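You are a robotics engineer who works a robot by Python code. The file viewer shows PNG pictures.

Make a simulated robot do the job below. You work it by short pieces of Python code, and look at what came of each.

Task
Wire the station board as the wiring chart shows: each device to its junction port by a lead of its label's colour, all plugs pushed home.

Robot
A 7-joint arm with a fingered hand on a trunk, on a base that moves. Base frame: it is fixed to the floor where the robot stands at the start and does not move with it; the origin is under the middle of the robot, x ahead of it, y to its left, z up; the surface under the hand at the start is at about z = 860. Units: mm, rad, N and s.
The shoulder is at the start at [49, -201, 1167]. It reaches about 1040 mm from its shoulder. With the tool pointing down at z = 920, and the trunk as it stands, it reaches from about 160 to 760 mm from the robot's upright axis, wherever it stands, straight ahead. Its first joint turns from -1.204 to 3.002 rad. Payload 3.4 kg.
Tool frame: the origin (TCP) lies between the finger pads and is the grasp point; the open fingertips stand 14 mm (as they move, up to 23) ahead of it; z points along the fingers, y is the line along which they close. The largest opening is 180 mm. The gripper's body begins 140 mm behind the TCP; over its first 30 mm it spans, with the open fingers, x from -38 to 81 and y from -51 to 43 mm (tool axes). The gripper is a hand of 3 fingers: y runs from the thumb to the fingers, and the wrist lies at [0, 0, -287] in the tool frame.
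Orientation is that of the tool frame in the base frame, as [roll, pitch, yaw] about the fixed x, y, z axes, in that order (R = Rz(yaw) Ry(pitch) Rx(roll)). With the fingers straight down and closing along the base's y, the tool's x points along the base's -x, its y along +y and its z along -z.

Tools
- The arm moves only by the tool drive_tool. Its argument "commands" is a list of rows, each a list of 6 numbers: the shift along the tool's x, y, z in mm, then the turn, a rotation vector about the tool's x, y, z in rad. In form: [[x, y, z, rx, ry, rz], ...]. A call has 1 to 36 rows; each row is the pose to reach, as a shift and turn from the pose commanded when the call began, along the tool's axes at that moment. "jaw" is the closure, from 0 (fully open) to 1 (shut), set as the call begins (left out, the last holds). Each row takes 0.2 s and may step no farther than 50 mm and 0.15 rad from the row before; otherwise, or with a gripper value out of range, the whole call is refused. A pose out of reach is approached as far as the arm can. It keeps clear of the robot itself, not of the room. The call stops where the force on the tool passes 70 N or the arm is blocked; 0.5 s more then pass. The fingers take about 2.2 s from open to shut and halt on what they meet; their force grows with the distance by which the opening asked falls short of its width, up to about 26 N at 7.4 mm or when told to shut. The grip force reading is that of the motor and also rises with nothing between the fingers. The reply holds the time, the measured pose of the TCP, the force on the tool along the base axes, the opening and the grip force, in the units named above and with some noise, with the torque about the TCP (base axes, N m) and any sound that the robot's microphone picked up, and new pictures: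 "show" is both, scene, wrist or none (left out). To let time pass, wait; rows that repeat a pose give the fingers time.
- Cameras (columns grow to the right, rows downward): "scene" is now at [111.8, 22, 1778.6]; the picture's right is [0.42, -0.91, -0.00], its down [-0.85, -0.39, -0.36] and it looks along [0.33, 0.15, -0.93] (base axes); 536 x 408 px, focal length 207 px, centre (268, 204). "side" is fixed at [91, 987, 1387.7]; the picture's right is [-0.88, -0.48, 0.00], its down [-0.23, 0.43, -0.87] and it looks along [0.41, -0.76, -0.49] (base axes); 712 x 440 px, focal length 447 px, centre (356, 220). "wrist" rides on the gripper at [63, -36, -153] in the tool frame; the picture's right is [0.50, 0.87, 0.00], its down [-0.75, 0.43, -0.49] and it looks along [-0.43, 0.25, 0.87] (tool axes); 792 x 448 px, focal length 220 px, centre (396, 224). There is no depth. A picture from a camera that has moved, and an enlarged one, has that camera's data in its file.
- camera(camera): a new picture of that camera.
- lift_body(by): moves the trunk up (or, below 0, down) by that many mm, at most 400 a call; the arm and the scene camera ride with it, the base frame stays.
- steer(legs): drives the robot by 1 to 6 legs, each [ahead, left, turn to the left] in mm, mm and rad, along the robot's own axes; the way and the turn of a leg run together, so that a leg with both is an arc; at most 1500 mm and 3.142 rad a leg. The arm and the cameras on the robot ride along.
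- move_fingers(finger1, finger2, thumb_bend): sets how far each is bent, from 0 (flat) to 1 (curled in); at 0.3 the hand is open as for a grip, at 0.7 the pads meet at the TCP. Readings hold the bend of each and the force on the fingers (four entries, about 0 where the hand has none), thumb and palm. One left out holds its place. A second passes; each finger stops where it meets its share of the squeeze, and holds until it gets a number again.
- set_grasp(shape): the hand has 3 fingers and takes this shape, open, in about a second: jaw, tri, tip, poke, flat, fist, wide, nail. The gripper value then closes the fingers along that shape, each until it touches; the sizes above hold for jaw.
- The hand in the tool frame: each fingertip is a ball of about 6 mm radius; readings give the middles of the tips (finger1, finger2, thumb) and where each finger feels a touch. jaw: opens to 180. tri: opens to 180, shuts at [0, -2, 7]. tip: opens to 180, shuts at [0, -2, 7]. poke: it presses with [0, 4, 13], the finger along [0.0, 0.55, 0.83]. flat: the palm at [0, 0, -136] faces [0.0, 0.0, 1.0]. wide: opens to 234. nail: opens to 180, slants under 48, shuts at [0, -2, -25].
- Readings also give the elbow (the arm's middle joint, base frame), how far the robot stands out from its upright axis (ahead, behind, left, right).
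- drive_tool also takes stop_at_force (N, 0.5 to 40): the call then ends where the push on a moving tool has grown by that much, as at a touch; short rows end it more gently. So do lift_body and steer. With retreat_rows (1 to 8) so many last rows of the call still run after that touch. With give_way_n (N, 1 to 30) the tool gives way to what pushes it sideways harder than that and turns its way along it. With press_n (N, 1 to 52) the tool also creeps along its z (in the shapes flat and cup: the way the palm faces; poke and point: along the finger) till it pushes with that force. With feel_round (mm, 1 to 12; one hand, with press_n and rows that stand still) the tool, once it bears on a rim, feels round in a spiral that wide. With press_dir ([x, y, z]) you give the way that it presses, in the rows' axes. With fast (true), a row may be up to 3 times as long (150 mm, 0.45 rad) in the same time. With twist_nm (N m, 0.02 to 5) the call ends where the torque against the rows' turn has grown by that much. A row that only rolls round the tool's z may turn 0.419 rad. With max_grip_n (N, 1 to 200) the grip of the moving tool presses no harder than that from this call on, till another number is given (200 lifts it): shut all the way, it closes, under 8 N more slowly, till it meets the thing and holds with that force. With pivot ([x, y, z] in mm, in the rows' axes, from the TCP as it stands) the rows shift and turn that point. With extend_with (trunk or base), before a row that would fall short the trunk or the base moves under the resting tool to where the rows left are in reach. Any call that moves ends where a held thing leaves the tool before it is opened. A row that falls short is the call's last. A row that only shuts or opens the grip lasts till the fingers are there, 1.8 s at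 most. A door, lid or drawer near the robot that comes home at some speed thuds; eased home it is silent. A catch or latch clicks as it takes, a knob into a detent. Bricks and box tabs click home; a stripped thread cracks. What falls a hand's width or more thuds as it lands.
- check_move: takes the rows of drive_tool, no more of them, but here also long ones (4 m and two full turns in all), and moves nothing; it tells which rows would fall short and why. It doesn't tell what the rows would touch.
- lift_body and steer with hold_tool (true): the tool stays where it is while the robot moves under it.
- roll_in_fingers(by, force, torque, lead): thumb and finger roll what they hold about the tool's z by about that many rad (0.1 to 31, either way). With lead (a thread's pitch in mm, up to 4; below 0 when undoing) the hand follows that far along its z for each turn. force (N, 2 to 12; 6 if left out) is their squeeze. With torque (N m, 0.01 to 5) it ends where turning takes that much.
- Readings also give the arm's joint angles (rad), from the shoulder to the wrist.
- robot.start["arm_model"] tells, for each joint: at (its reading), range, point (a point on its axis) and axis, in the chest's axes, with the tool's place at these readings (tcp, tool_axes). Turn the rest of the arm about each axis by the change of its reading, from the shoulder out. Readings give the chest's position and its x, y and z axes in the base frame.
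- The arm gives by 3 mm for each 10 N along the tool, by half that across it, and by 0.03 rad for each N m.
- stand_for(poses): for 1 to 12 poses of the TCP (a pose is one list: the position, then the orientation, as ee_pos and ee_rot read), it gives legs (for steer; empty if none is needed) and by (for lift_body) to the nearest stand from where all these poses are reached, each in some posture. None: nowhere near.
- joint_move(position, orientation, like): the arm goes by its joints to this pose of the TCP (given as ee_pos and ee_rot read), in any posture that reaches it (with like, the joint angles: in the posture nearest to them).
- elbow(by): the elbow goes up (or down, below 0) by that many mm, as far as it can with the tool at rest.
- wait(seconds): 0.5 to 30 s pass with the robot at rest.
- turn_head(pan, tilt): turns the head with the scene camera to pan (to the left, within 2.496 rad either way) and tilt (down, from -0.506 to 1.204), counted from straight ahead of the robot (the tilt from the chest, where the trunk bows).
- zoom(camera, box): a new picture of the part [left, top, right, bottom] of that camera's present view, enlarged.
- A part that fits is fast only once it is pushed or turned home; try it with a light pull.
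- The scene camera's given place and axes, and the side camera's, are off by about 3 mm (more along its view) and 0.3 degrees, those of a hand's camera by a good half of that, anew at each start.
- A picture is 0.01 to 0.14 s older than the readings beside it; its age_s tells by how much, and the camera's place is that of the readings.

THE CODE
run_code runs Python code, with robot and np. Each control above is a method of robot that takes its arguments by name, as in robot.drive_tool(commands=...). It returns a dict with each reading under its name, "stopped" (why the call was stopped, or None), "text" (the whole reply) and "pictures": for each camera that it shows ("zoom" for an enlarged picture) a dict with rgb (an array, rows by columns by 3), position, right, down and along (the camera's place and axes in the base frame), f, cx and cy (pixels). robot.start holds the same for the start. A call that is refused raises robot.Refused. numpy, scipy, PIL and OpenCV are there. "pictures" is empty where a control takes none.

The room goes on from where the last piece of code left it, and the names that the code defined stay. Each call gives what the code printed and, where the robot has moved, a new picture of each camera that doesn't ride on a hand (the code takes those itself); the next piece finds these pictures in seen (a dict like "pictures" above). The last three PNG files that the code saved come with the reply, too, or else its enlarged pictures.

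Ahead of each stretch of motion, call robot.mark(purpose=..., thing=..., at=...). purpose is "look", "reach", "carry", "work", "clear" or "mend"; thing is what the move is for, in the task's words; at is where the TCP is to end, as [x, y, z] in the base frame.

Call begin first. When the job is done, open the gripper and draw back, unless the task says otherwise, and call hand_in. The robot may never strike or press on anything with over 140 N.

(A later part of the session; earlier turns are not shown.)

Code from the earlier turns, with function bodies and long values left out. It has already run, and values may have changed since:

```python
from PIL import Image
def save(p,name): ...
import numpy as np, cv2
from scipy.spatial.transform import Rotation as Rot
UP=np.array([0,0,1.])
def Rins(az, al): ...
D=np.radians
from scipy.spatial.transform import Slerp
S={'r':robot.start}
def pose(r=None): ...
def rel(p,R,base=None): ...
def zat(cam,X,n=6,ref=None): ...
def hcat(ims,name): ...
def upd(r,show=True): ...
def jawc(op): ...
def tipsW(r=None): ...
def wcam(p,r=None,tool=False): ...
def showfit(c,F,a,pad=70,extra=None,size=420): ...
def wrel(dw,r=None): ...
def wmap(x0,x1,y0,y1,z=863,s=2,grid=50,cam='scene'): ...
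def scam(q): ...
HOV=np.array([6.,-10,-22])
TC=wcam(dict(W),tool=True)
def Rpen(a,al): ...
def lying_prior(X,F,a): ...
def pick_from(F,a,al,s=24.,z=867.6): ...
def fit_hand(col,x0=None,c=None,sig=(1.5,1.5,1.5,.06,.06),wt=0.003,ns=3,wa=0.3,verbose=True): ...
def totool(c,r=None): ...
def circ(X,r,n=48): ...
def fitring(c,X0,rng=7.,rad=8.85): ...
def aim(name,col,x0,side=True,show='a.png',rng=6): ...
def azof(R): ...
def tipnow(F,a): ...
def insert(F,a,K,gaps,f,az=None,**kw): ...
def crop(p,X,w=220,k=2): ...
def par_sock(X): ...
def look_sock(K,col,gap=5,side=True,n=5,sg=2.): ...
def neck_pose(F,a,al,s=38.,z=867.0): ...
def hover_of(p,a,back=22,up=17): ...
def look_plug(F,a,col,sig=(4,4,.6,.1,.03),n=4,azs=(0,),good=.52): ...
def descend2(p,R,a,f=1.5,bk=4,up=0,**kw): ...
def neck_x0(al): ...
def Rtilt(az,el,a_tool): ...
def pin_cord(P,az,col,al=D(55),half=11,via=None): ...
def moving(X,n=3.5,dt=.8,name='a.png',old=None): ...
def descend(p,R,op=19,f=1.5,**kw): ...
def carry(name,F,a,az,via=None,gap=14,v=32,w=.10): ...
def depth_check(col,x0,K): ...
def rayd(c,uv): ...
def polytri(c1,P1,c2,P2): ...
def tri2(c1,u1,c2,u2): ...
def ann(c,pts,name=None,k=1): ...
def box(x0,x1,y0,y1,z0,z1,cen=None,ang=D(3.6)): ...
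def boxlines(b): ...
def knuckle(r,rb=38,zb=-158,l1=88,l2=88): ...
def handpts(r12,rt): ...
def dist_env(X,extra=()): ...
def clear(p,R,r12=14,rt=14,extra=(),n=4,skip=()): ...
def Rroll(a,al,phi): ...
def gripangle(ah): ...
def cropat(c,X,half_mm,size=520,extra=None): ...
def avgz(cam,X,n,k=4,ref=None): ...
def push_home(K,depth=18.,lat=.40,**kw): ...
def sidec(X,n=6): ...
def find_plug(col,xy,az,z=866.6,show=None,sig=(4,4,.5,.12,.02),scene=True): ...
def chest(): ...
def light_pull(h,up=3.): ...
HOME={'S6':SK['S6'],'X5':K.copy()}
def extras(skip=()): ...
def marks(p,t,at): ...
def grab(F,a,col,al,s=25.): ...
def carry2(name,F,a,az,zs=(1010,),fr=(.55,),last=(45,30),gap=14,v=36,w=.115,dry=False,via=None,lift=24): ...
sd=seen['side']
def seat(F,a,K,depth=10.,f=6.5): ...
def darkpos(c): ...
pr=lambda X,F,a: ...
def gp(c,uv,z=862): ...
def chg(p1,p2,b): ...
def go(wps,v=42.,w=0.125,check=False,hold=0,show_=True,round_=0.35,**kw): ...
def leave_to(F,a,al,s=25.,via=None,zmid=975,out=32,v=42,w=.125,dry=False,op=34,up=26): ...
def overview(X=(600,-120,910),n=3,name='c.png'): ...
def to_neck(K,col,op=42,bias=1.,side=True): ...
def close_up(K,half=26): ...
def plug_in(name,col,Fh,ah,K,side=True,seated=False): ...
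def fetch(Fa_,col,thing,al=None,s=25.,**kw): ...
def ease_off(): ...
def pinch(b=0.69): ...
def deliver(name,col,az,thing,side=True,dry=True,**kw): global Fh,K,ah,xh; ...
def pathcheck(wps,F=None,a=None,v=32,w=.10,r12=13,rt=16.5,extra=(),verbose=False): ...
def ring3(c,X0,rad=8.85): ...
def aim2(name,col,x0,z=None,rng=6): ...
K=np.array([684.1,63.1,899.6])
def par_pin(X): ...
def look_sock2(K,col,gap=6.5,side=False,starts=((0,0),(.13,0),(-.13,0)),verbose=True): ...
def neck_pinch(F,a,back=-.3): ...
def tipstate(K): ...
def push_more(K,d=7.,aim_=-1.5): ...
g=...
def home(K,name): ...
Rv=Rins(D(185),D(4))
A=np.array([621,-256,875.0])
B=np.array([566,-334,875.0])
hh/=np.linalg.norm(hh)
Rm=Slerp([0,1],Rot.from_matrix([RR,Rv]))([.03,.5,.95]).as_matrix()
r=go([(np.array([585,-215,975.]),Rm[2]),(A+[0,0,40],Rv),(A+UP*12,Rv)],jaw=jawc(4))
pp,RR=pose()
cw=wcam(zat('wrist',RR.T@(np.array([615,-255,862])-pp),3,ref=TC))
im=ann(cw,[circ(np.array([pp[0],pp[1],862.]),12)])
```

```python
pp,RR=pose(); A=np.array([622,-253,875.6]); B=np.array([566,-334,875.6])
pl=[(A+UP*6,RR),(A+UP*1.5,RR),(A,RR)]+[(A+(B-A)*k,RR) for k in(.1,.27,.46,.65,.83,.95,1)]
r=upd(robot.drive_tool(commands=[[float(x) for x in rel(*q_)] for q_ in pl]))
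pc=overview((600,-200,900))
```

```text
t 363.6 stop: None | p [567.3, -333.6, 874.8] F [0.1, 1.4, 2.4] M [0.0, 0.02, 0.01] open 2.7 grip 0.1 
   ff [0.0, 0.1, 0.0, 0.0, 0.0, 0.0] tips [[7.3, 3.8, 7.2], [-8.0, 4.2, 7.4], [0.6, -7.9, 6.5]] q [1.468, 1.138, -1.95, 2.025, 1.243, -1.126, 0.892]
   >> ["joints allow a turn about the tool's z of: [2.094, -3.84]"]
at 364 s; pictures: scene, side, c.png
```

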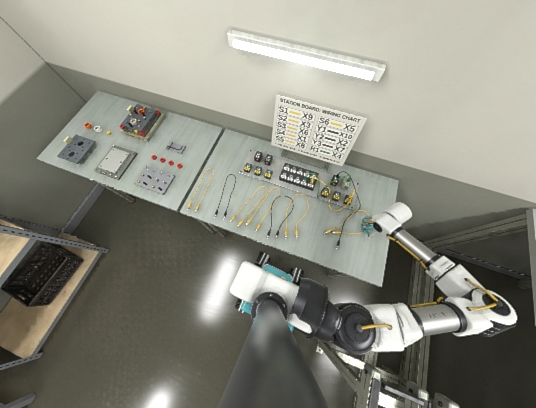

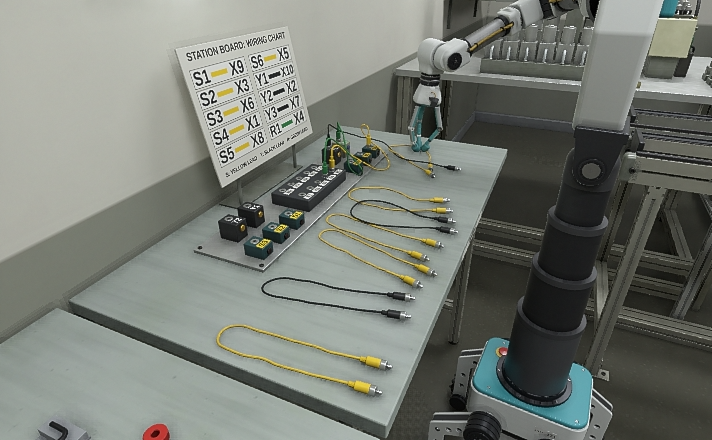

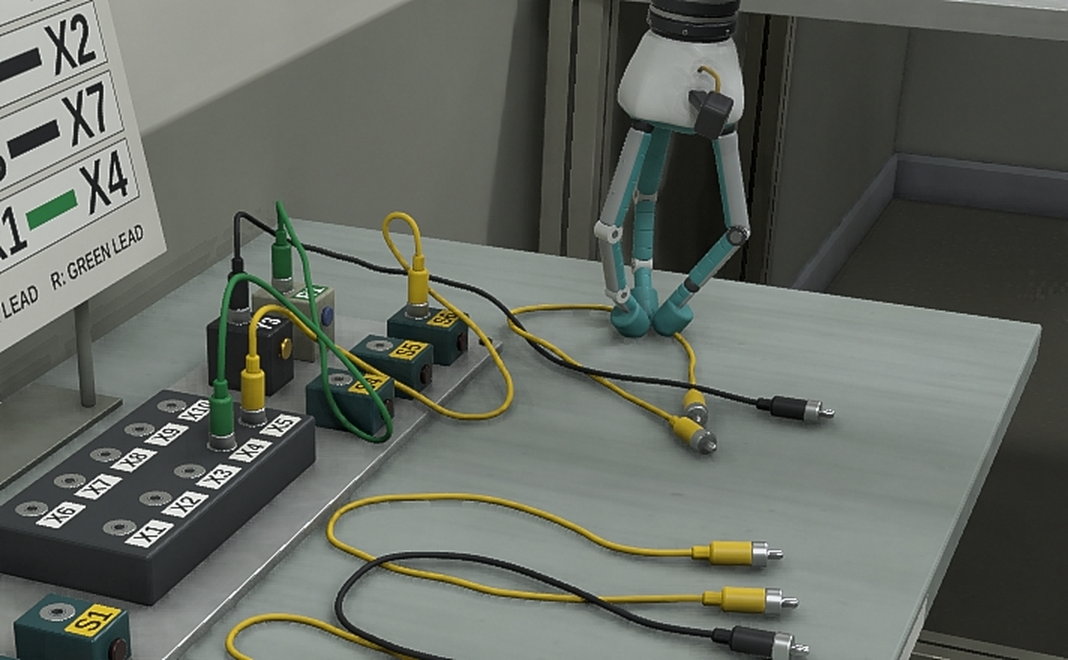

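```python
print(S['r']['elbow'])
wmap(380,760,-400,-60,z=864,s=2.6,grid=50,cam='scene').save('m1.png')
cs=zat('side',[530,-230,870],6,ref=sd); Image.fromarray(cs['rgb']).resize((1424,880),Image.LANCZOS).save('b.png')
```

```text
[276.6, -540.0, 1307.6]
at 367 s; pictures: m1.png, b.png
```

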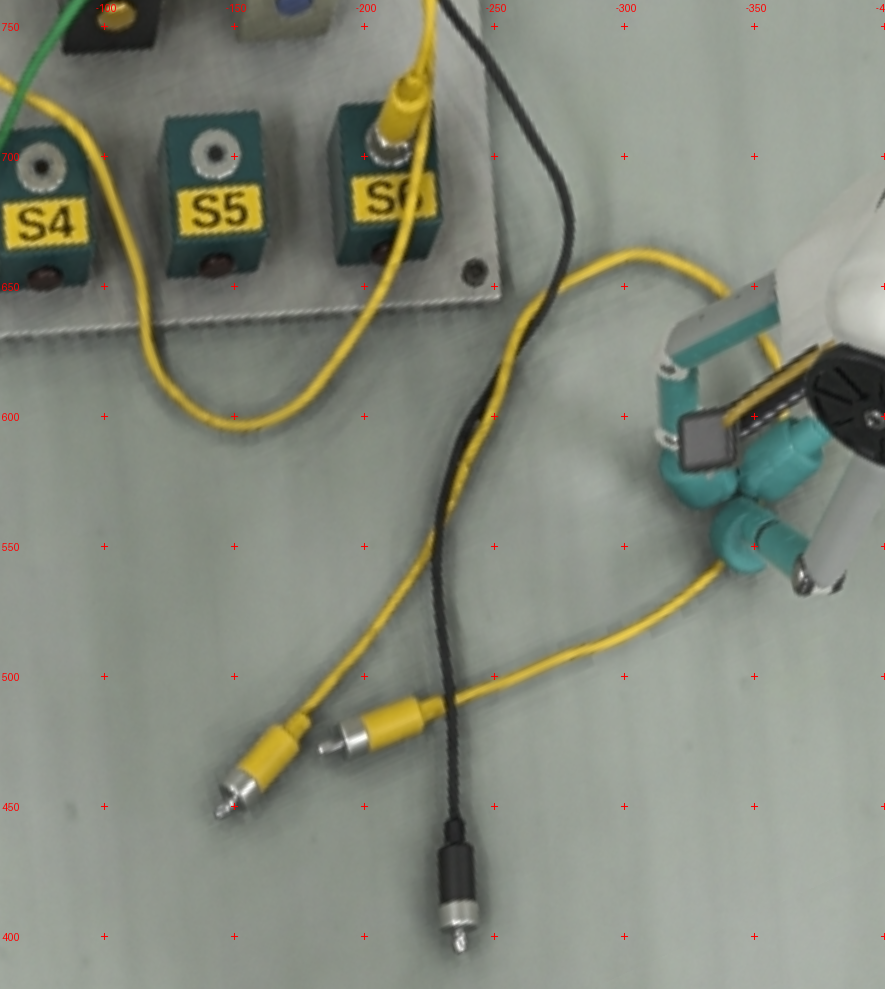

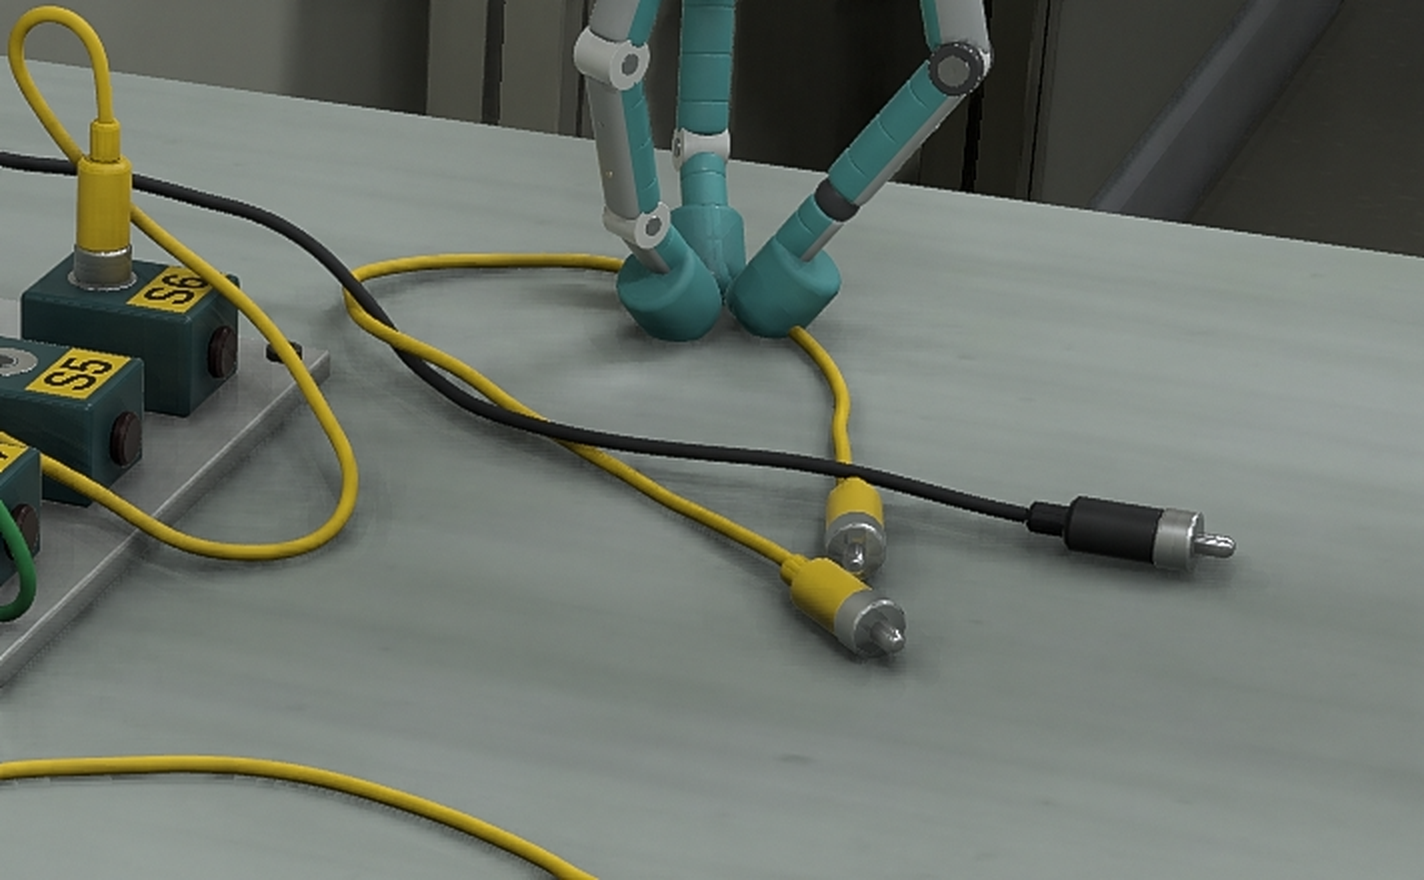

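```python
pp,RR=pose(); dl=np.array([38,-54,0.])
r=upd(robot.drive_tool(commands=[wrel(dl*k) for k in(.12,.34,.58,.8,.94,1)]+[wrel(dl+[-3,5,6]),wrel(dl+[-10,12,22]),wrel(dl+[-25,24,42]),wrel(dl+[-34,32,50])]))
wmap(380,760,-440,-60,z=864,s=2.2,grid=50,cam='scene').save('m1.png'); pc=overview((560,-220,900))
```

```text
t 370.8 stop: None | p [572.3, -357.6, 925.9] F [-0.2, 0.1, 0.3] M [0.01, -0.01, -0.01] open 3.1 grip 0.1 
   ff [0.0, 0.1, 0.0, 0.0, 0.1, 0.0] tips [[7.3, 3.8, 7.2], [-8.0, 4.2, 7.4], [0.6, -7.9, 6.5]] q [1.545, 1.201, -1.904, 2.047, 1.33, -1.21, 0.812]
   >> ["joints allow a turn about the tool's z of: [2.094, -3.84]"]
at 371 s; pictures: scene, side, m1.png, c.png
```

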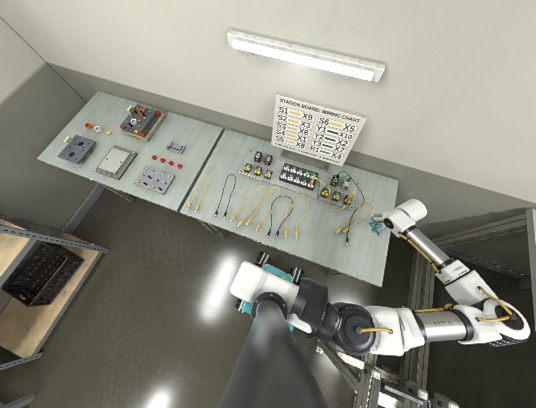

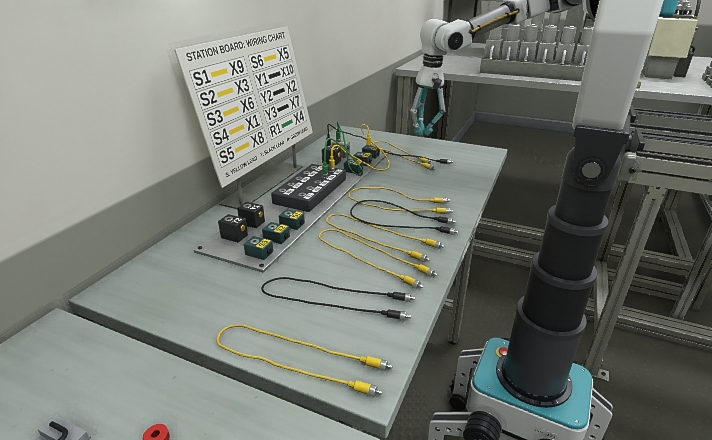

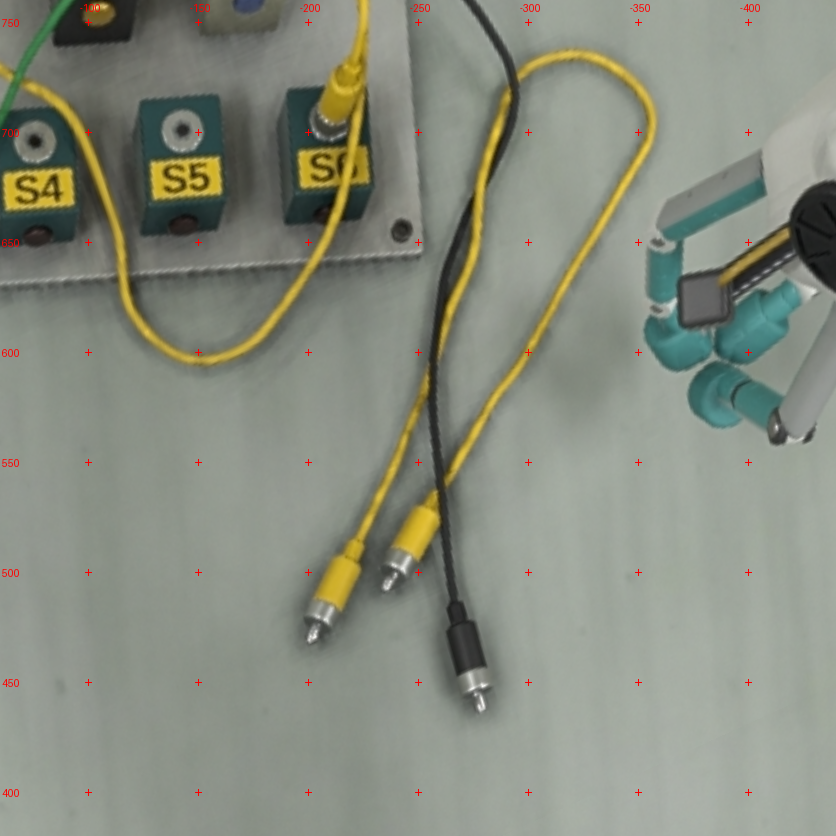

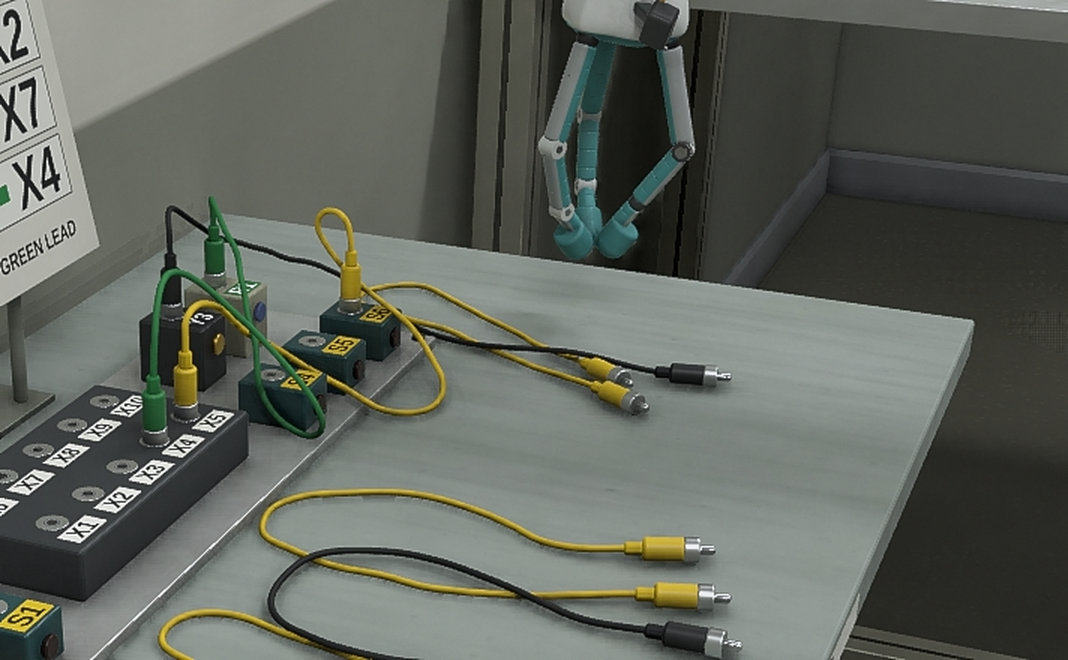

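```python
ims=[]
A1=find_plug('k',(461,-268),192,show=ims); hcat(ims,'c.png')
def hover_to(F,a,al,s=25.,op=34,via=(),v=42,w=.125):
    p,R=pick_from(F,a,al,s=s,z=867.3); hv=p+R@HOV
    return go(list(via)+[(hv,R)],v=v,w=w,jaw=jawc(op),max_grip_n=10)
marks('mend','black lead, free plug: untwist from the yellow lead',pick_from(*A1,D(43))[0])
r=hover_to(*A1,D(43))
F,a,sc,c=look_plug(*A1,'k'); showfit(c,F,a,size=400,pad=300).save('b.png')
if sc>.47 and np.linalg.norm((F-A1[0])[:2])<13: xh,Fh,ah,ga=grab(F,a,'k',D(43))
```

```text
k mid [ 460.7 -268.8  866.3] az 194.6 el 1.0 sc 1.33 [3.2 1.4]
t 373.3 stop: None | p [475.8, -256.4, 898.2] F [0.4, 0.8, 0.4] M [0.0, 0.01, 0.01] open 33.4 grip 0.0 
   ff [0.0, 0.1, 0.0, 0.0, 0.0, 0.1] tips [[19.6, 10.7, 7.1], [-20.3, 11.6, 6.8], [0.2, -24.0, 7.8]] q [1.442, 0.588, -1.951, 1.482, 1.974, -1.778, 0.616]
   >> ["joints allow a turn about the tool's z of: [2.618, -3.665]"]
plug mid [ 457.78 -263.84  866.24] az/el [194.24   0.53] sc 0.64 1
t 376.2 stop: stopped in row 12: the force on the tool changed by as much as was asked; the commanded pose now lies on the row's line, as far along as the tool got | p [465.3, -263.7, 876.7] F [-1.1, 0.7, 1.1] M [-0.02, 0.05, -0.03] open 19.4 grip 0.1 
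   ff [0.8, 0.7, 0.0, 0.0, 0.0, 0.0] tips [[13.8, 7.0, 6.4], [-13.0, 7.0, 7.0], [-0.3, -15.9, 7.2]] q [1.407, 0.597, -1.958, 1.482, 1.946, -1.751, 0.607]
   >> ['touch: [[11.8, 10.4, 13.8], [-10.8, 9.9, 13.9], -]', "joints allow a turn about the tool's z of: [2.618, -3.665]", "stopped in row 12: the force on the tool changed by as much as was asked; the commanded pose now lies on the row's line, as far along as the tool got"]
tips [[461.9, -250.3, 867.2], [468.2, -276.4, 866.8]]
t 377.3 stop: None | p [465.6, -263.5, 876.9] F [1.0, 0.4, 1.3] M [0.01, 0.0, 0.01] open 9.0 grip 5.5 
   ff [6.1, 5.6, 0.0, 0.1, 0.0, 0.1] tips [[11.1, 5.6, 9.0], [-11.2, 5.4, 8.8], [-0.3, -15.9, 7.2]] q [1.407, 0.597, -1.958, 1.482, 1.946, -1.751, 0.607]
   >> ['mean force: [0.51, 0.25, 0.85]', 'touch: [[7.5, 6.1, 10.1], [-6.7, 6.0, 10.2], -]']
[[460.1, -253.4, 866.7], [465.8, -275.0, 866.9]]
hand fit [-0.36  6.29 10.19] yaw/al [-2.4  40.59] s_pinch 24.5 high 1.4 sc 0.467 tip [ -1.77 -15.49  35.61] others [([-2.7, 40.2], 0.462)]
grip angle (16.9, 22.3)
at 377 s; pictures: scene, side, c.png, b.png, a.png
```

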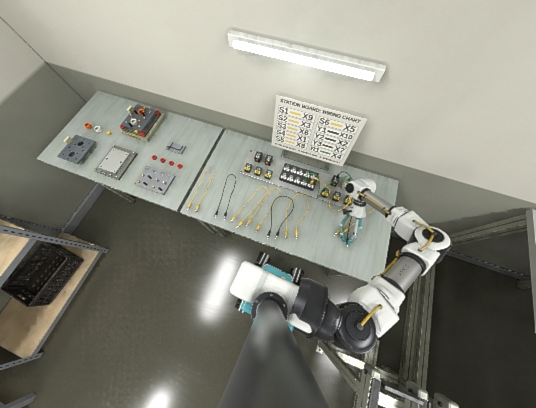

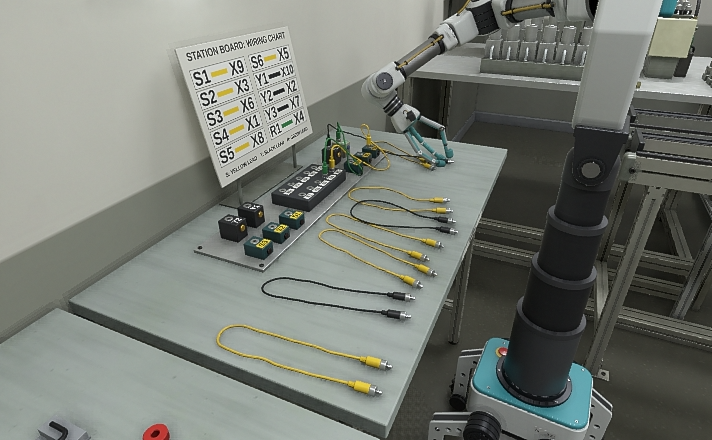

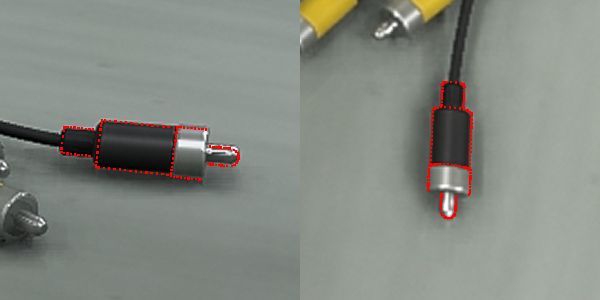

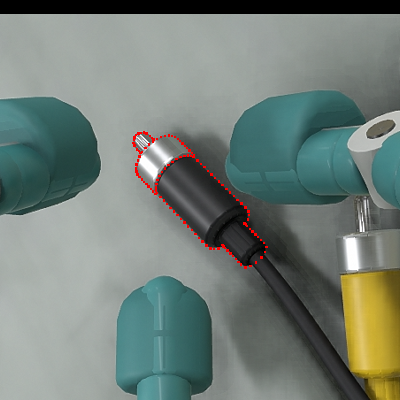

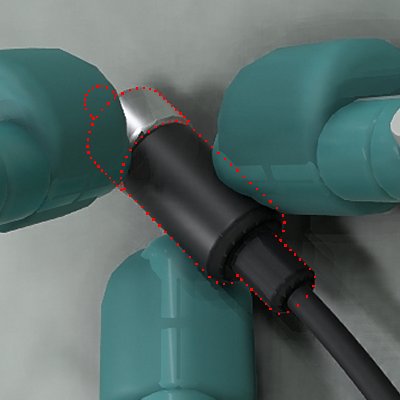

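```python
pp,RR=pose(); z0=pp[2]
def yawed(R,deg): return Rot.from_euler('z',D(deg)).as_matrix()@R
Rp=yawed(RR,-40); pk=np.array([468,-128,z0+.5])
wps=[(pp+[0,3,36],yawed(RR,-3)),(np.array([452,-195,z0+48]),yawed(RR,-22)),(pk+[-3,-5,28],yawed(RR,-38)),(pk+UP*5,Rp),(pk,Rp)]
pl=pathcheck(wps,Fh,ah,v=22,w=.1,extra=extras())
marks('mend','black lead, free plug: lay it left of the yellow lead',pk)
r=go(wps,v=22,w=.1,round_=.25)
wmap(380,780,-440,-40,z=864,s=2.2,grid=50,cam='scene').save('m1.png'); pc=overview((560,-200,900))
```

```text
11 rows; [(58.9, 'plugS6', 'palm', 10), (70.6, 'S6', 'palm', 10), (73.4, 'S5', 'palm', 10), (159.4, 'plate', 'plug', 10)] every row is in reach
t 382.8 stop: None | p [470.0, -126.6, 877.2] F [0.2, -0.4, 0.5] M [-0.01, -0.02, -0.01] open 9.8 grip 5.5 
   ff [6.0, 5.6, 0.1, 0.0, 0.0, 0.0] tips [[11.1, 5.6, 9.0], [-11.2, 5.4, 8.8], [-0.3, -15.9, 7.2]] q [1.36, 0.644, -1.836, 1.497, 2.218, -1.45, 1.136]
   >> ['touch: [[7.1, 6.0, 10.1], [-8.0, 6.0, 8.8], -]', "joints allow a turn about the tool's z of: [2.269, -4.189]"]
at 383 s; pictures: scene, side, m1.png, c.png
```

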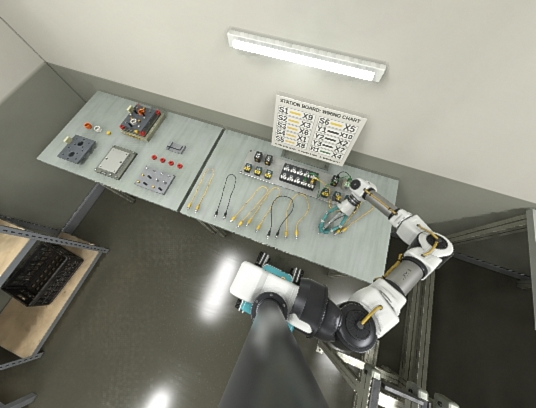

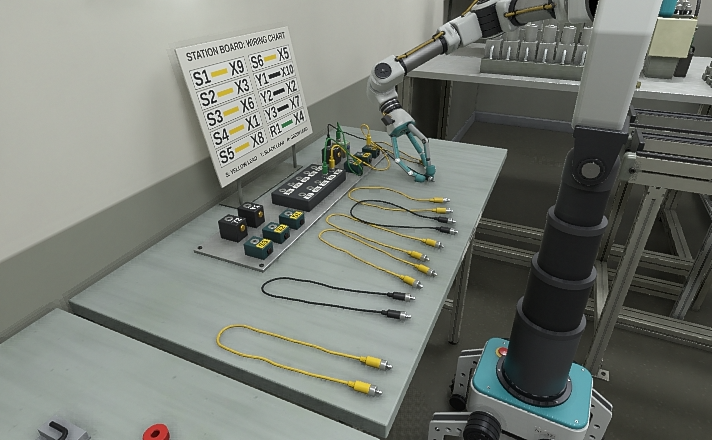

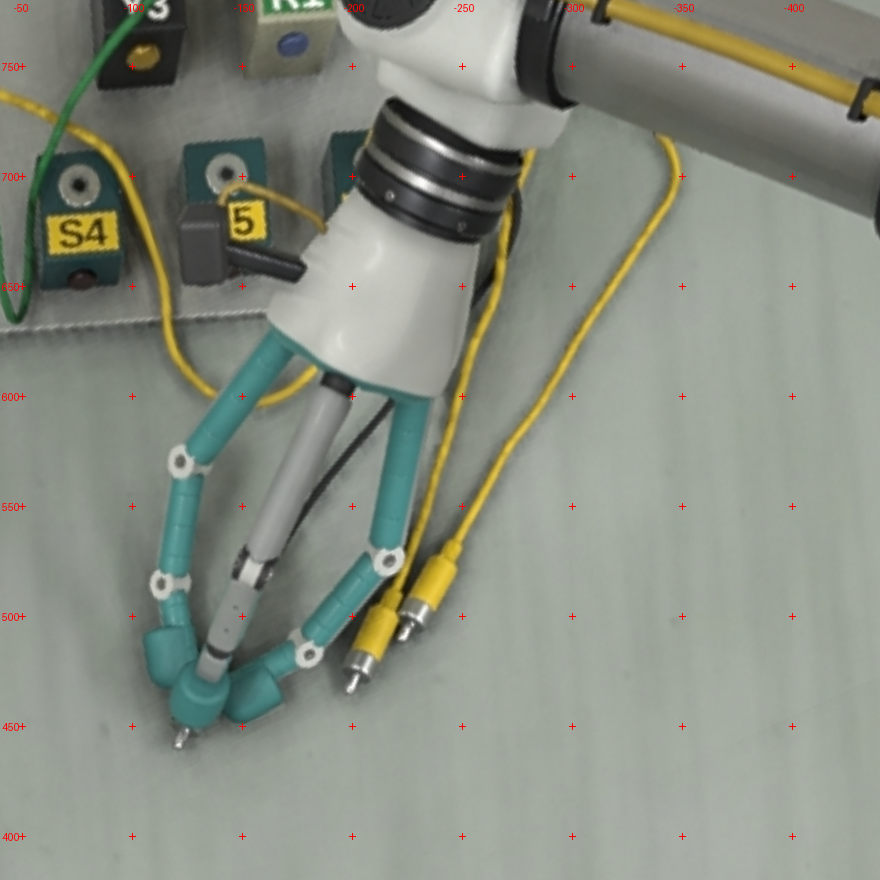

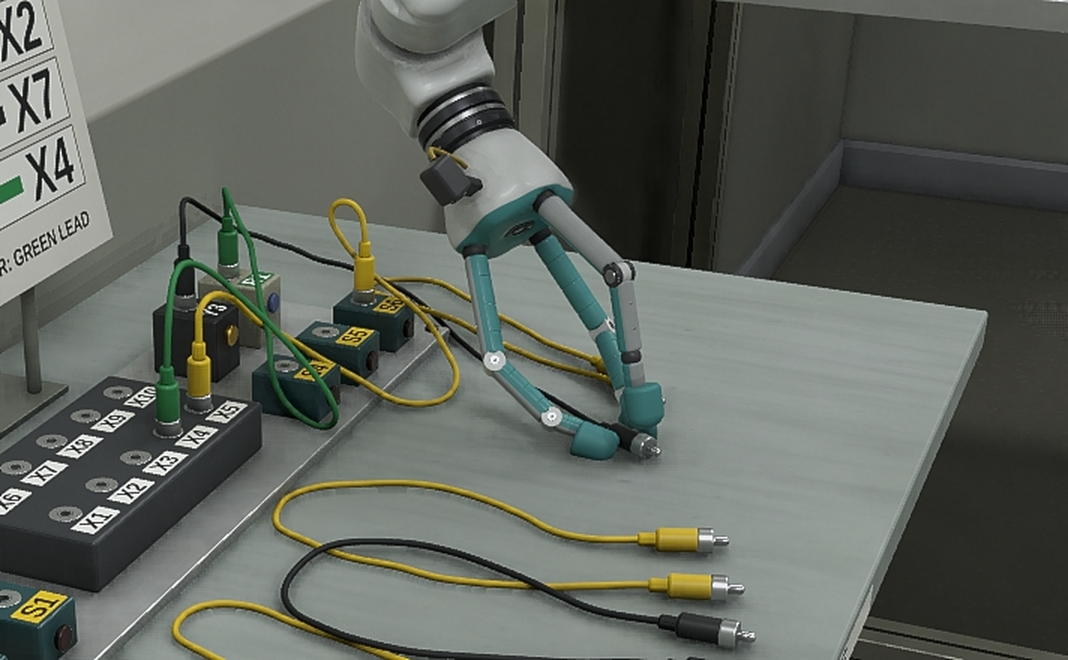

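```python
BL=(np.array([491,-205,866.6])+16*np.array([np.cos(D(155)),np.sin(D(155)),0]),-np.array([np.cos(D(155)),np.sin(D(155)),0]))
ALc=D(54); pp,RR=pose()
marks('mend','yellow lead, front plug: untwist from the black lead',pick_from(*BL,ALc,s=5)[0])
r=hover_to(*BL,ALc,s=5,via=[(pp+[1,-.5,3],RR),(pp+[8,-4,24],RR),(pp+[8,-35,36],Slerp([0,1],Rot.from_matrix([RR,pick_from(*BL,ALc)[1]]))([.5]).as_matrix()[0])],v=18)
F,a,sc,c=look_plug(*BL,'y',sig=(3,3,.6,.08,.03)); showfit(c,F,a,size=600,pad=400).save('b.png')
```

```text
t 385.2 stop: None | p [486.0, -197.1, 901.8] F [-0.3, 0.3, -0.5] M [0.01, -0.02, 0.01] open 34.1 grip 0.0 
   ff [0.1, 0.0, 0.1, 0.1, 0.0, 0.0] tips [[20.1, 11.0, 6.7], [-19.5, 11.6, 7.0], [-0.9, -22.7, 7.2]] q [1.492, 0.812, -1.901, 1.695, 2.077, -1.391, 1.182]
   >> ["joints allow a turn about the tool's z of: [2.094, -4.189]"]
plug mid [ 485.13 -200.56  866.81] az/el [156.71   2.49] sc 0.58 1
at 385 s; pictures: scene, side, b.png
```

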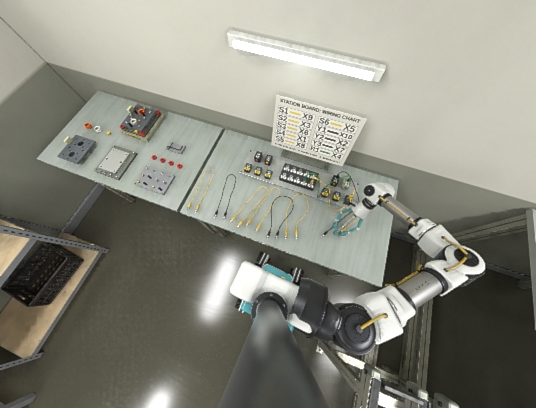

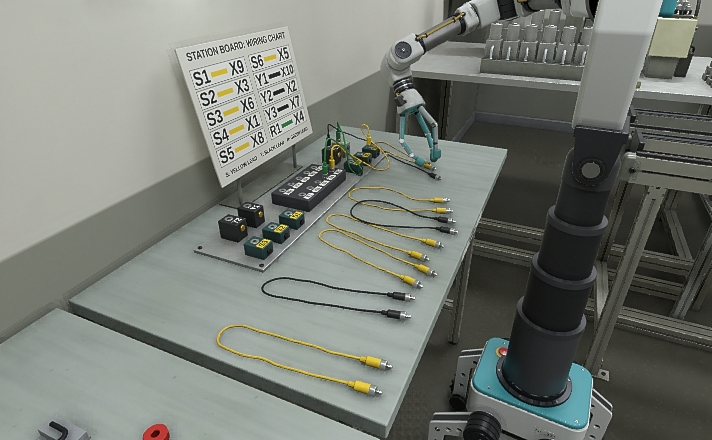

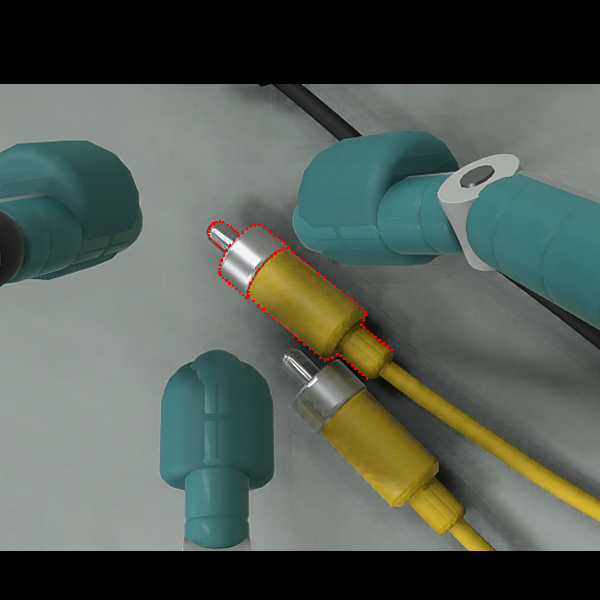

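```python
p,R=pick_from(F,a,ALc,s=6,z=868.0); r=descend(p,R,op=20); print(tipsW()[:2].round(1).tolist())
r=pinch(); pp,RR=pose(); print(gripangle(np.array([0,np.sin(ALc),-np.cos(ALc)])))
c=wcam(zat('wrist',[0,12,0.],4,ref=TC)); save(c,'a.png')
Rp=yawed(RR,-16); pk=np.array([497,-62,pp[2]+.5])
wps=[(pp+[-4,6,30],yawed(RR,-2)),(np.array([480,-125,pp[2]+46]),yawed(RR,-10)),(pk+[-1,-5,28],yawed(RR,-15)),(pk+UP*5,Rp),(pk,Rp)]
pl=pathcheck(wps,v=20,w=.1,extra=extras())
```

```text
t 388.2 stop: stopped in row 12: the force on the tool changed by as much as was asked; the commanded pose now lies on the row's line, as far along as the tool got | p [475.5, -195.2, 878.4] F [0.0, 0.1, 0.9] M [0.02, -0.02, 0.0] open 20.1 grip 0.0 
   ff [0.5, 0.5, 0.0, 0.0, 0.1, 0.1] tips [[14.7, 8.6, 6.8], [-13.7, 7.8, 6.4], [0.1, -15.9, 6.9]] q [1.45, 0.801, -1.909, 1.698, 2.04, -1.365, 1.155]
   >> ['touch: [[11.5, 10.7, 13.9], [-12.1, 11.3, 14.1], -]', "joints allow a turn about the tool's z of: [2.094, -4.189]", "stopped in row 12: the force on the tool changed by as much as was asked; the commanded pose now lies on the row's line, as far along as the tool got"]
[[484.0, -182.8, 867.9], [472.4, -208.8, 868.6]]
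t 389.4 stop: None | p [475.7, -194.7, 878.2] F [0.4, -1.1, 1.5] M [0.0, -0.05, 0.01] open 10.2 grip 5.8 
   ff [6.0, 6.1, 0.1, 0.0, 0.1, 0.0] tips [[12.1, 5.1, 9.2], [-10.9, 5.9, 8.7], [0.1, -15.9, 6.9]] q [1.452, 0.803, -1.909, 1.7, 2.04, -1.365, 1.155]
   >> ['mean force: [0.17, -0.11, 1.4]', 'touch: [[8.1, 5.8, 10.5], [-7.2, 5.1, 10.0], -]']
[[479.3, -183.1, 867.7], [471.1, -204.6, 867.7]]
(14.9, 23.0)
11 rows; [(64.5, 'S4', 'f1', 10), (78.4, 'S5', 'f1', 10), (95.5, 'plugS6', 'palm', 10), (95.6, 'S6', 'f1', 0)] every row is in reach
at 389 s; pictures: scene, side, a.png
```

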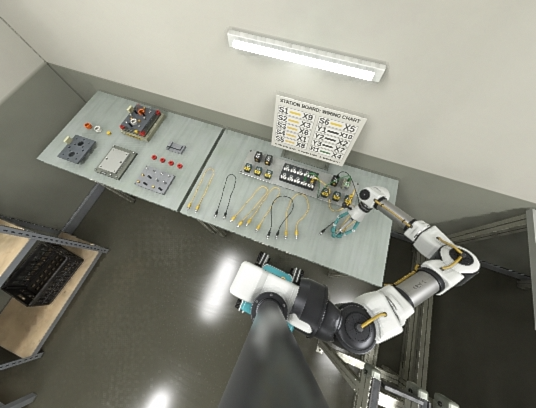

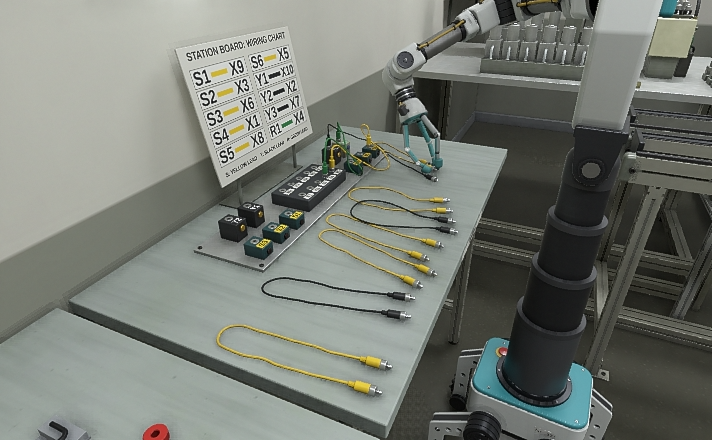

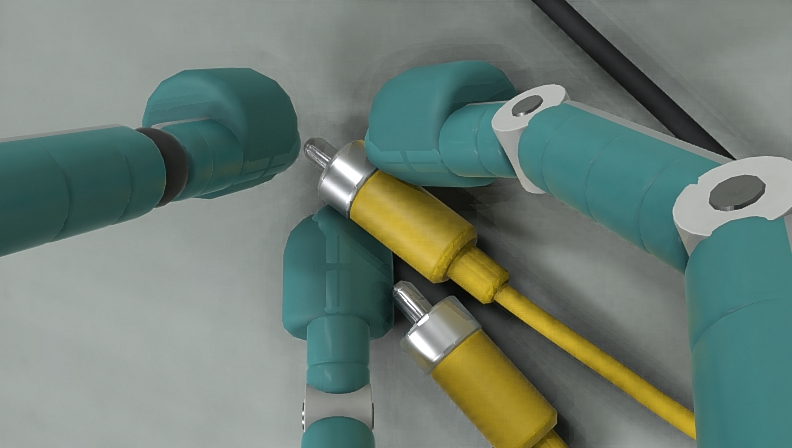

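```python
wps=[(pp+[-4,6,34],yawed(RR,-2)),(np.array([480,-125,pp[2]+56]),yawed(RR,-10)),(pk+[-1,-5,32],yawed(RR,-15)),(pk+UP*5,Rp),(pk,Rp)]
marks('mend','yellow lead, front plug: lay it left of the black cord',pk)
r=go(wps,v=20,w=.1,round_=.25)
c=wcam(zat('wrist',[0,12,0.],4,ref=TC)); save(c,'a.png')
wmap(380,780,-440,0,z=864,s=2.1,grid=50,cam='scene').save('m1.png'); pc=overview((560,-200,900))
```

```text
t 392.3 stop: None | p [496.2, -63.1, 878.3] F [-0.4, 0.8, 1.4] M [-0.02, 0.03, -0.01] open 11.6 grip 5.5 
   ff [5.6, 5.8, 0.0, 0.1, 0.0, 0.1] tips [[12.3, 6.5, 8.8], [-10.9, 6.9, 8.6], [0.1, -15.9, 6.9]] q [1.429, 0.658, -1.873, 1.723, 2.061, -1.14, 1.529]
   >> ['touch: [[7.5, 6.6, 9.5], [-7.3, 7.7, 10.4], -]', "joints allow a turn about the tool's z of: [1.92, -4.538]"]
at 393 s; pictures: scene, side, a.png, m1.png, c.png
```

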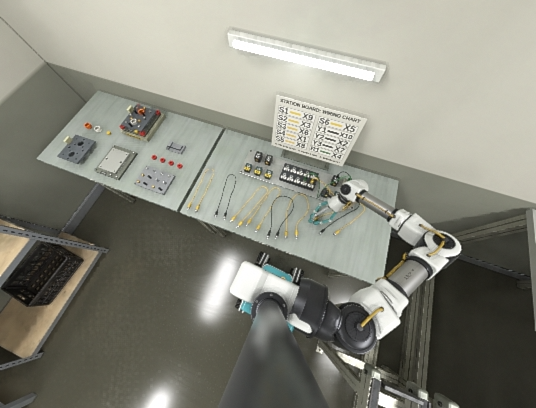

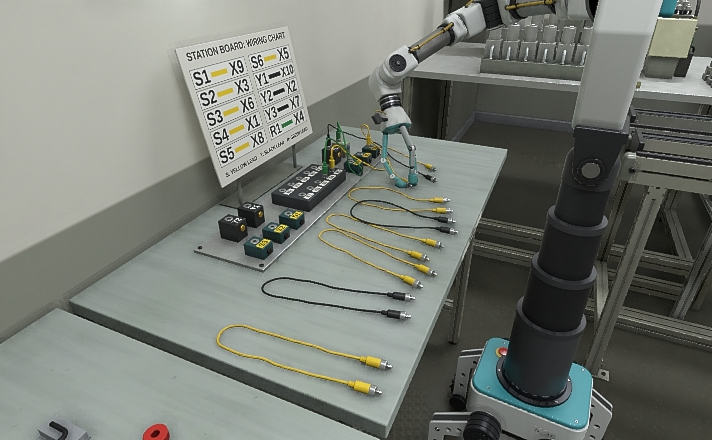

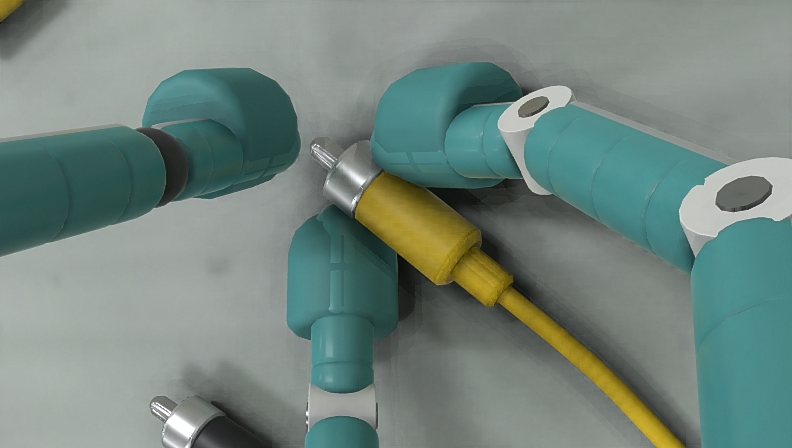

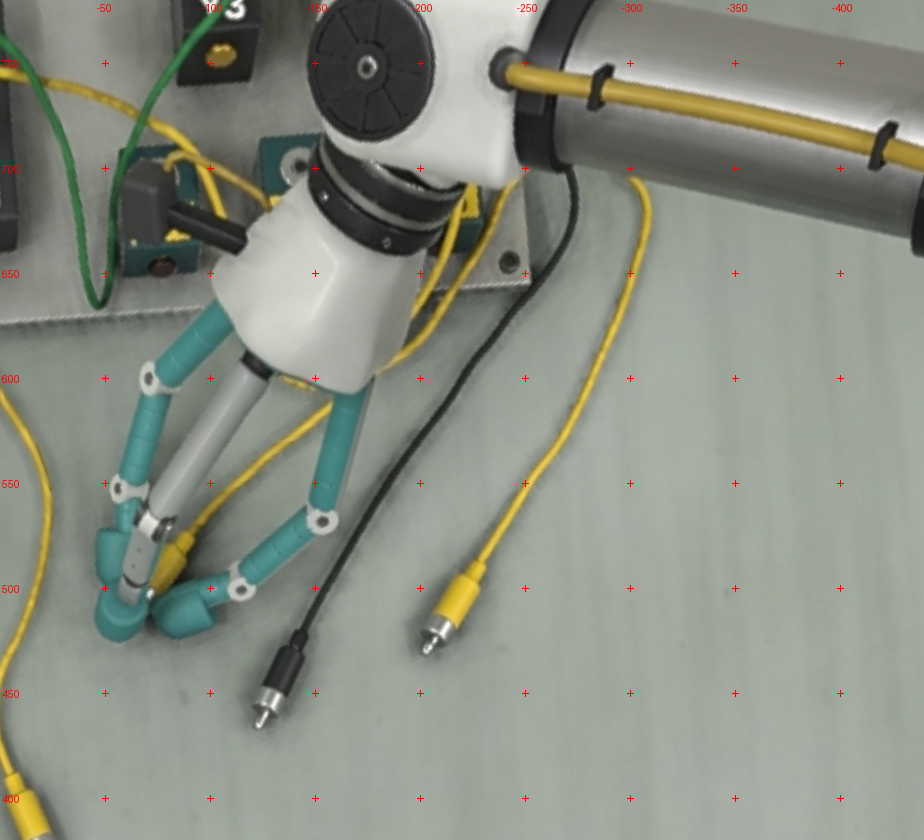

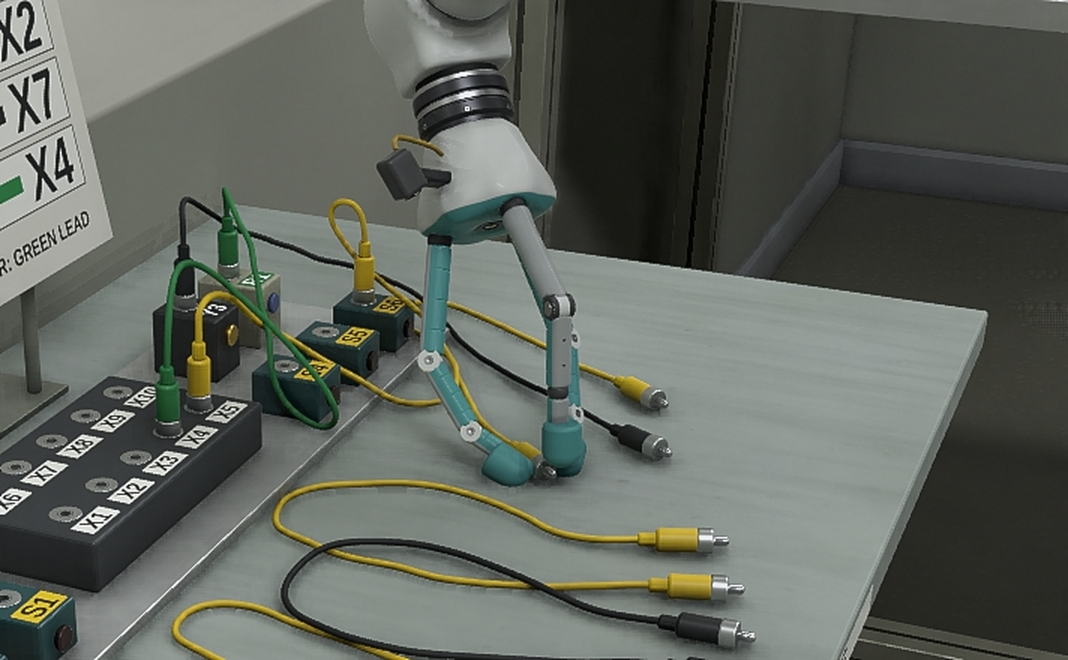

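```python
pp,RR=pose(); azp=azof(RR); d=np.array([np.cos(azp),np.sin(azp),0]); T=tipsW(); mid=(T[0]+T[1])/2
F0=np.array([*(mid+6*d)[:2],866.5]); F,a,sc,c=look_plug(F0,-d,'y',sig=(1.5,1.5,.5,.06,.03),n=5)
p,R=pick_from(F,a,D(42),s=25,z=868.6)
marks('reach','yellow lead, first plug',p)
Rs=Slerp([0,1],Rot.from_matrix([RR,R]))([0,.2,.5,.8,1]).as_matrix()
pl=[(pp+(p-pp)*k+UP*u,Q) for k,u,Q in zip((0,.15,.5,.85,1),(.8,2,2.5,1.5,0),Rs)]
r=upd(robot.drive_tool(commands=[[float(x) for x in rel(*q_)] for q_ in pl],jaw=jawc(22)))
F,a,sc,c=look_plug(F,a,'y',sig=(1.5,1.5,.5,.06,.03),n=5); showfit(c,F,a,size=400,pad=300).save('b.png')
p,R=pick_from(F,a,D(42),s=25,z=867.3); pp,RR=pose(); print(p-pp,np.degrees(Rot.from_matrix(RR.T@R).magnitude()),tipsW().round(1))
```

```text
plug mid [503.54 -67.47 866.28] az/el [142.81   0.92] sc 0.56 1
t 398.5 stop: None | p [512.1, -71.6, 880.6] F [0.1, 0.2, 2.3] M [0.0, -0.02, -0.01] open 19.9 grip 0.1 
   ff [0.6, 0.5, 0.0, 0.0, 0.0, 0.0] tips [[16.7, 8.6, 8.0], [-15.5, 8.9, 7.8], [0.1, -17.3, 6.7]] q [1.325, 0.578, -1.766, 1.393, 2.26, -1.379, 1.264]
   >> ['touch: [[14.0, 11.8, 16.1], [-13.1, 11.7, 15.5], -]', "joints allow a turn about the tool's z of: [2.094, -4.363]"]
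plug mid [502.54 -65.96 866.06] az/el [131.9    0.09] sc 0.58 1
[-3.14 -1.51 -3.06] 11.220734816981585 [[522.  -58.2 868.8]
 [502.9 -84.2 868.8]
 [498.9 -61.5 888.9]]
at 399 s; pictures: scene, side, b.png
```

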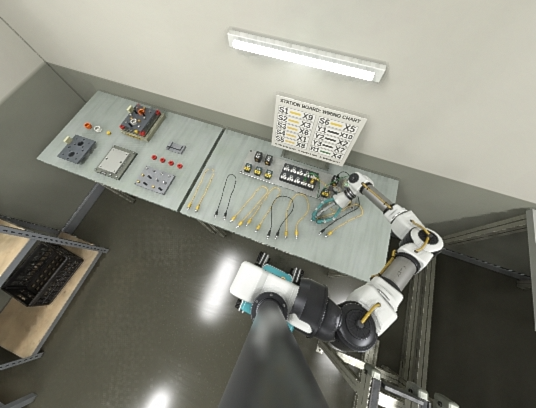

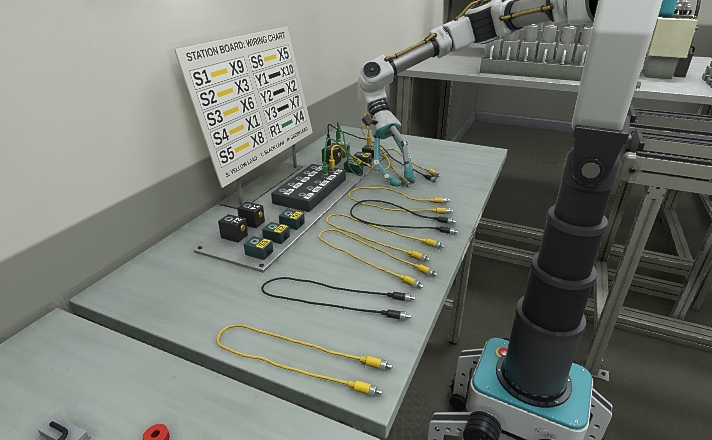

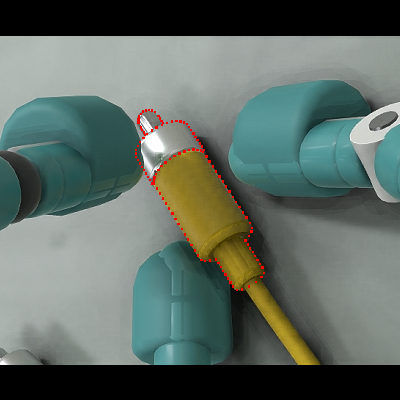

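```python
p[2]=pp[2]-.3
Rs=Slerp([0,1],Rot.from_matrix([RR,R]))([.35,.75,1]).as_matrix()
r=upd(robot.drive_tool(commands=[[float(x) for x in rel(pp+(p-pp)*k+UP*u,Q)] for k,u,Q in zip((.35,.75,1),(.6,.6,0),Rs)],jaw=jawc(19)))
r=pinch(); xh,Fh,ah,c=fit_hand('y',x0=[0,6,9.5,0,D(42)],ns=2); print(gripangle(ah)); showfit(c,Fh,ah,size=400,pad=150).save('b.png')
kw=dict(via=[(545,-100,960,.45,.45),(620,-130,985,.85,.85)],last=(22,26))
pl=carry2('S5',Fh,ah,D(152),dry=1,v=24,**kw)
```

```text
t 402.6 stop: None | p [506.3, -73.3, 879.5] F [0.9, 1.3, 2.5] M [0.06, -0.06, 0.03] open 16.8 grip 0.0 
   ff [1.7, 0.6, 0.1, 0.0, 0.0, 0.0] tips [[16.6, 8.4, 8.2], [-14.1, 8.6, 9.7], [0.5, -15.5, 7.0]] q [1.339, 0.698, -1.792, 1.534, 2.292, -1.201, 1.384]
   >> ['touch: [[14.7, 12.6, 16.3], [-12.1, 12.7, 16.4], -]', "joints allow a turn about the tool's z of: [1.92, -4.538]"]
t 403.4 stop: None | p [506.8, -73.9, 880.5] F [0.1, -0.3, 0.6] M [0.02, 0.02, 0.02] open 17.0 grip 0.1 
   ff [0.6, 0.1, 0.0, 0.0, 0.1, 0.1] tips [[14.6, 9.7, 8.4], [-14.9, 9.2, 8.7], [0.5, -15.5, 7.0]] q [1.34, 0.7, -1.792, 1.536, 2.292, -1.203, 1.388]
   >> ['touch: [[12.4, 14.3, 15.3], -, -]', "joints allow a turn about the tool's z of: [1.92, -4.538]"]
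t 404.6 stop: None | p [507.2, -73.6, 880.7] F [-0.3, 0.2, -0.9] M [0.02, 0.01, 0.02] open 11.9 grip 5.1 
   ff [4.9, 4.9, 0.1, 0.1, 0.0, 0.0] tips [[10.9, 8.5, 8.9], [-8.3, 3.9, 7.0], [0.5, -15.5, 7.0]] q [1.34, 0.698, -1.792, 1.536, 2.292, -1.203, 1.388]
   >> ['mean force: [0.0, 0.1, -0.15]', 'touch: [[7.1, 9.1, 10.2], [-6.3, 6.4, 8.6], -]']
[[514.8, -65.7, 868.4], [499.3, -77.1, 873.1]]
hand fit [ 0.18  8.17 10.65] yaw/al [ 4.33 38.18] s_pinch 24.8 high 3.2 sc 0.510 tip [  2.71 -12.48  36.91] others [([4.3, 38.2], 0.51)]
(36.1, 19.8)
17 rows; [(12.3, 'S5', 'plug', 16), (42.9, 'S4', 'th', 16), (46.0, 'plugS6', 'f2tip', 16), (87.5, 'plate', 'plug', 8)] every row is in reach
at 405 s; pictures: scene, side, b.png
```

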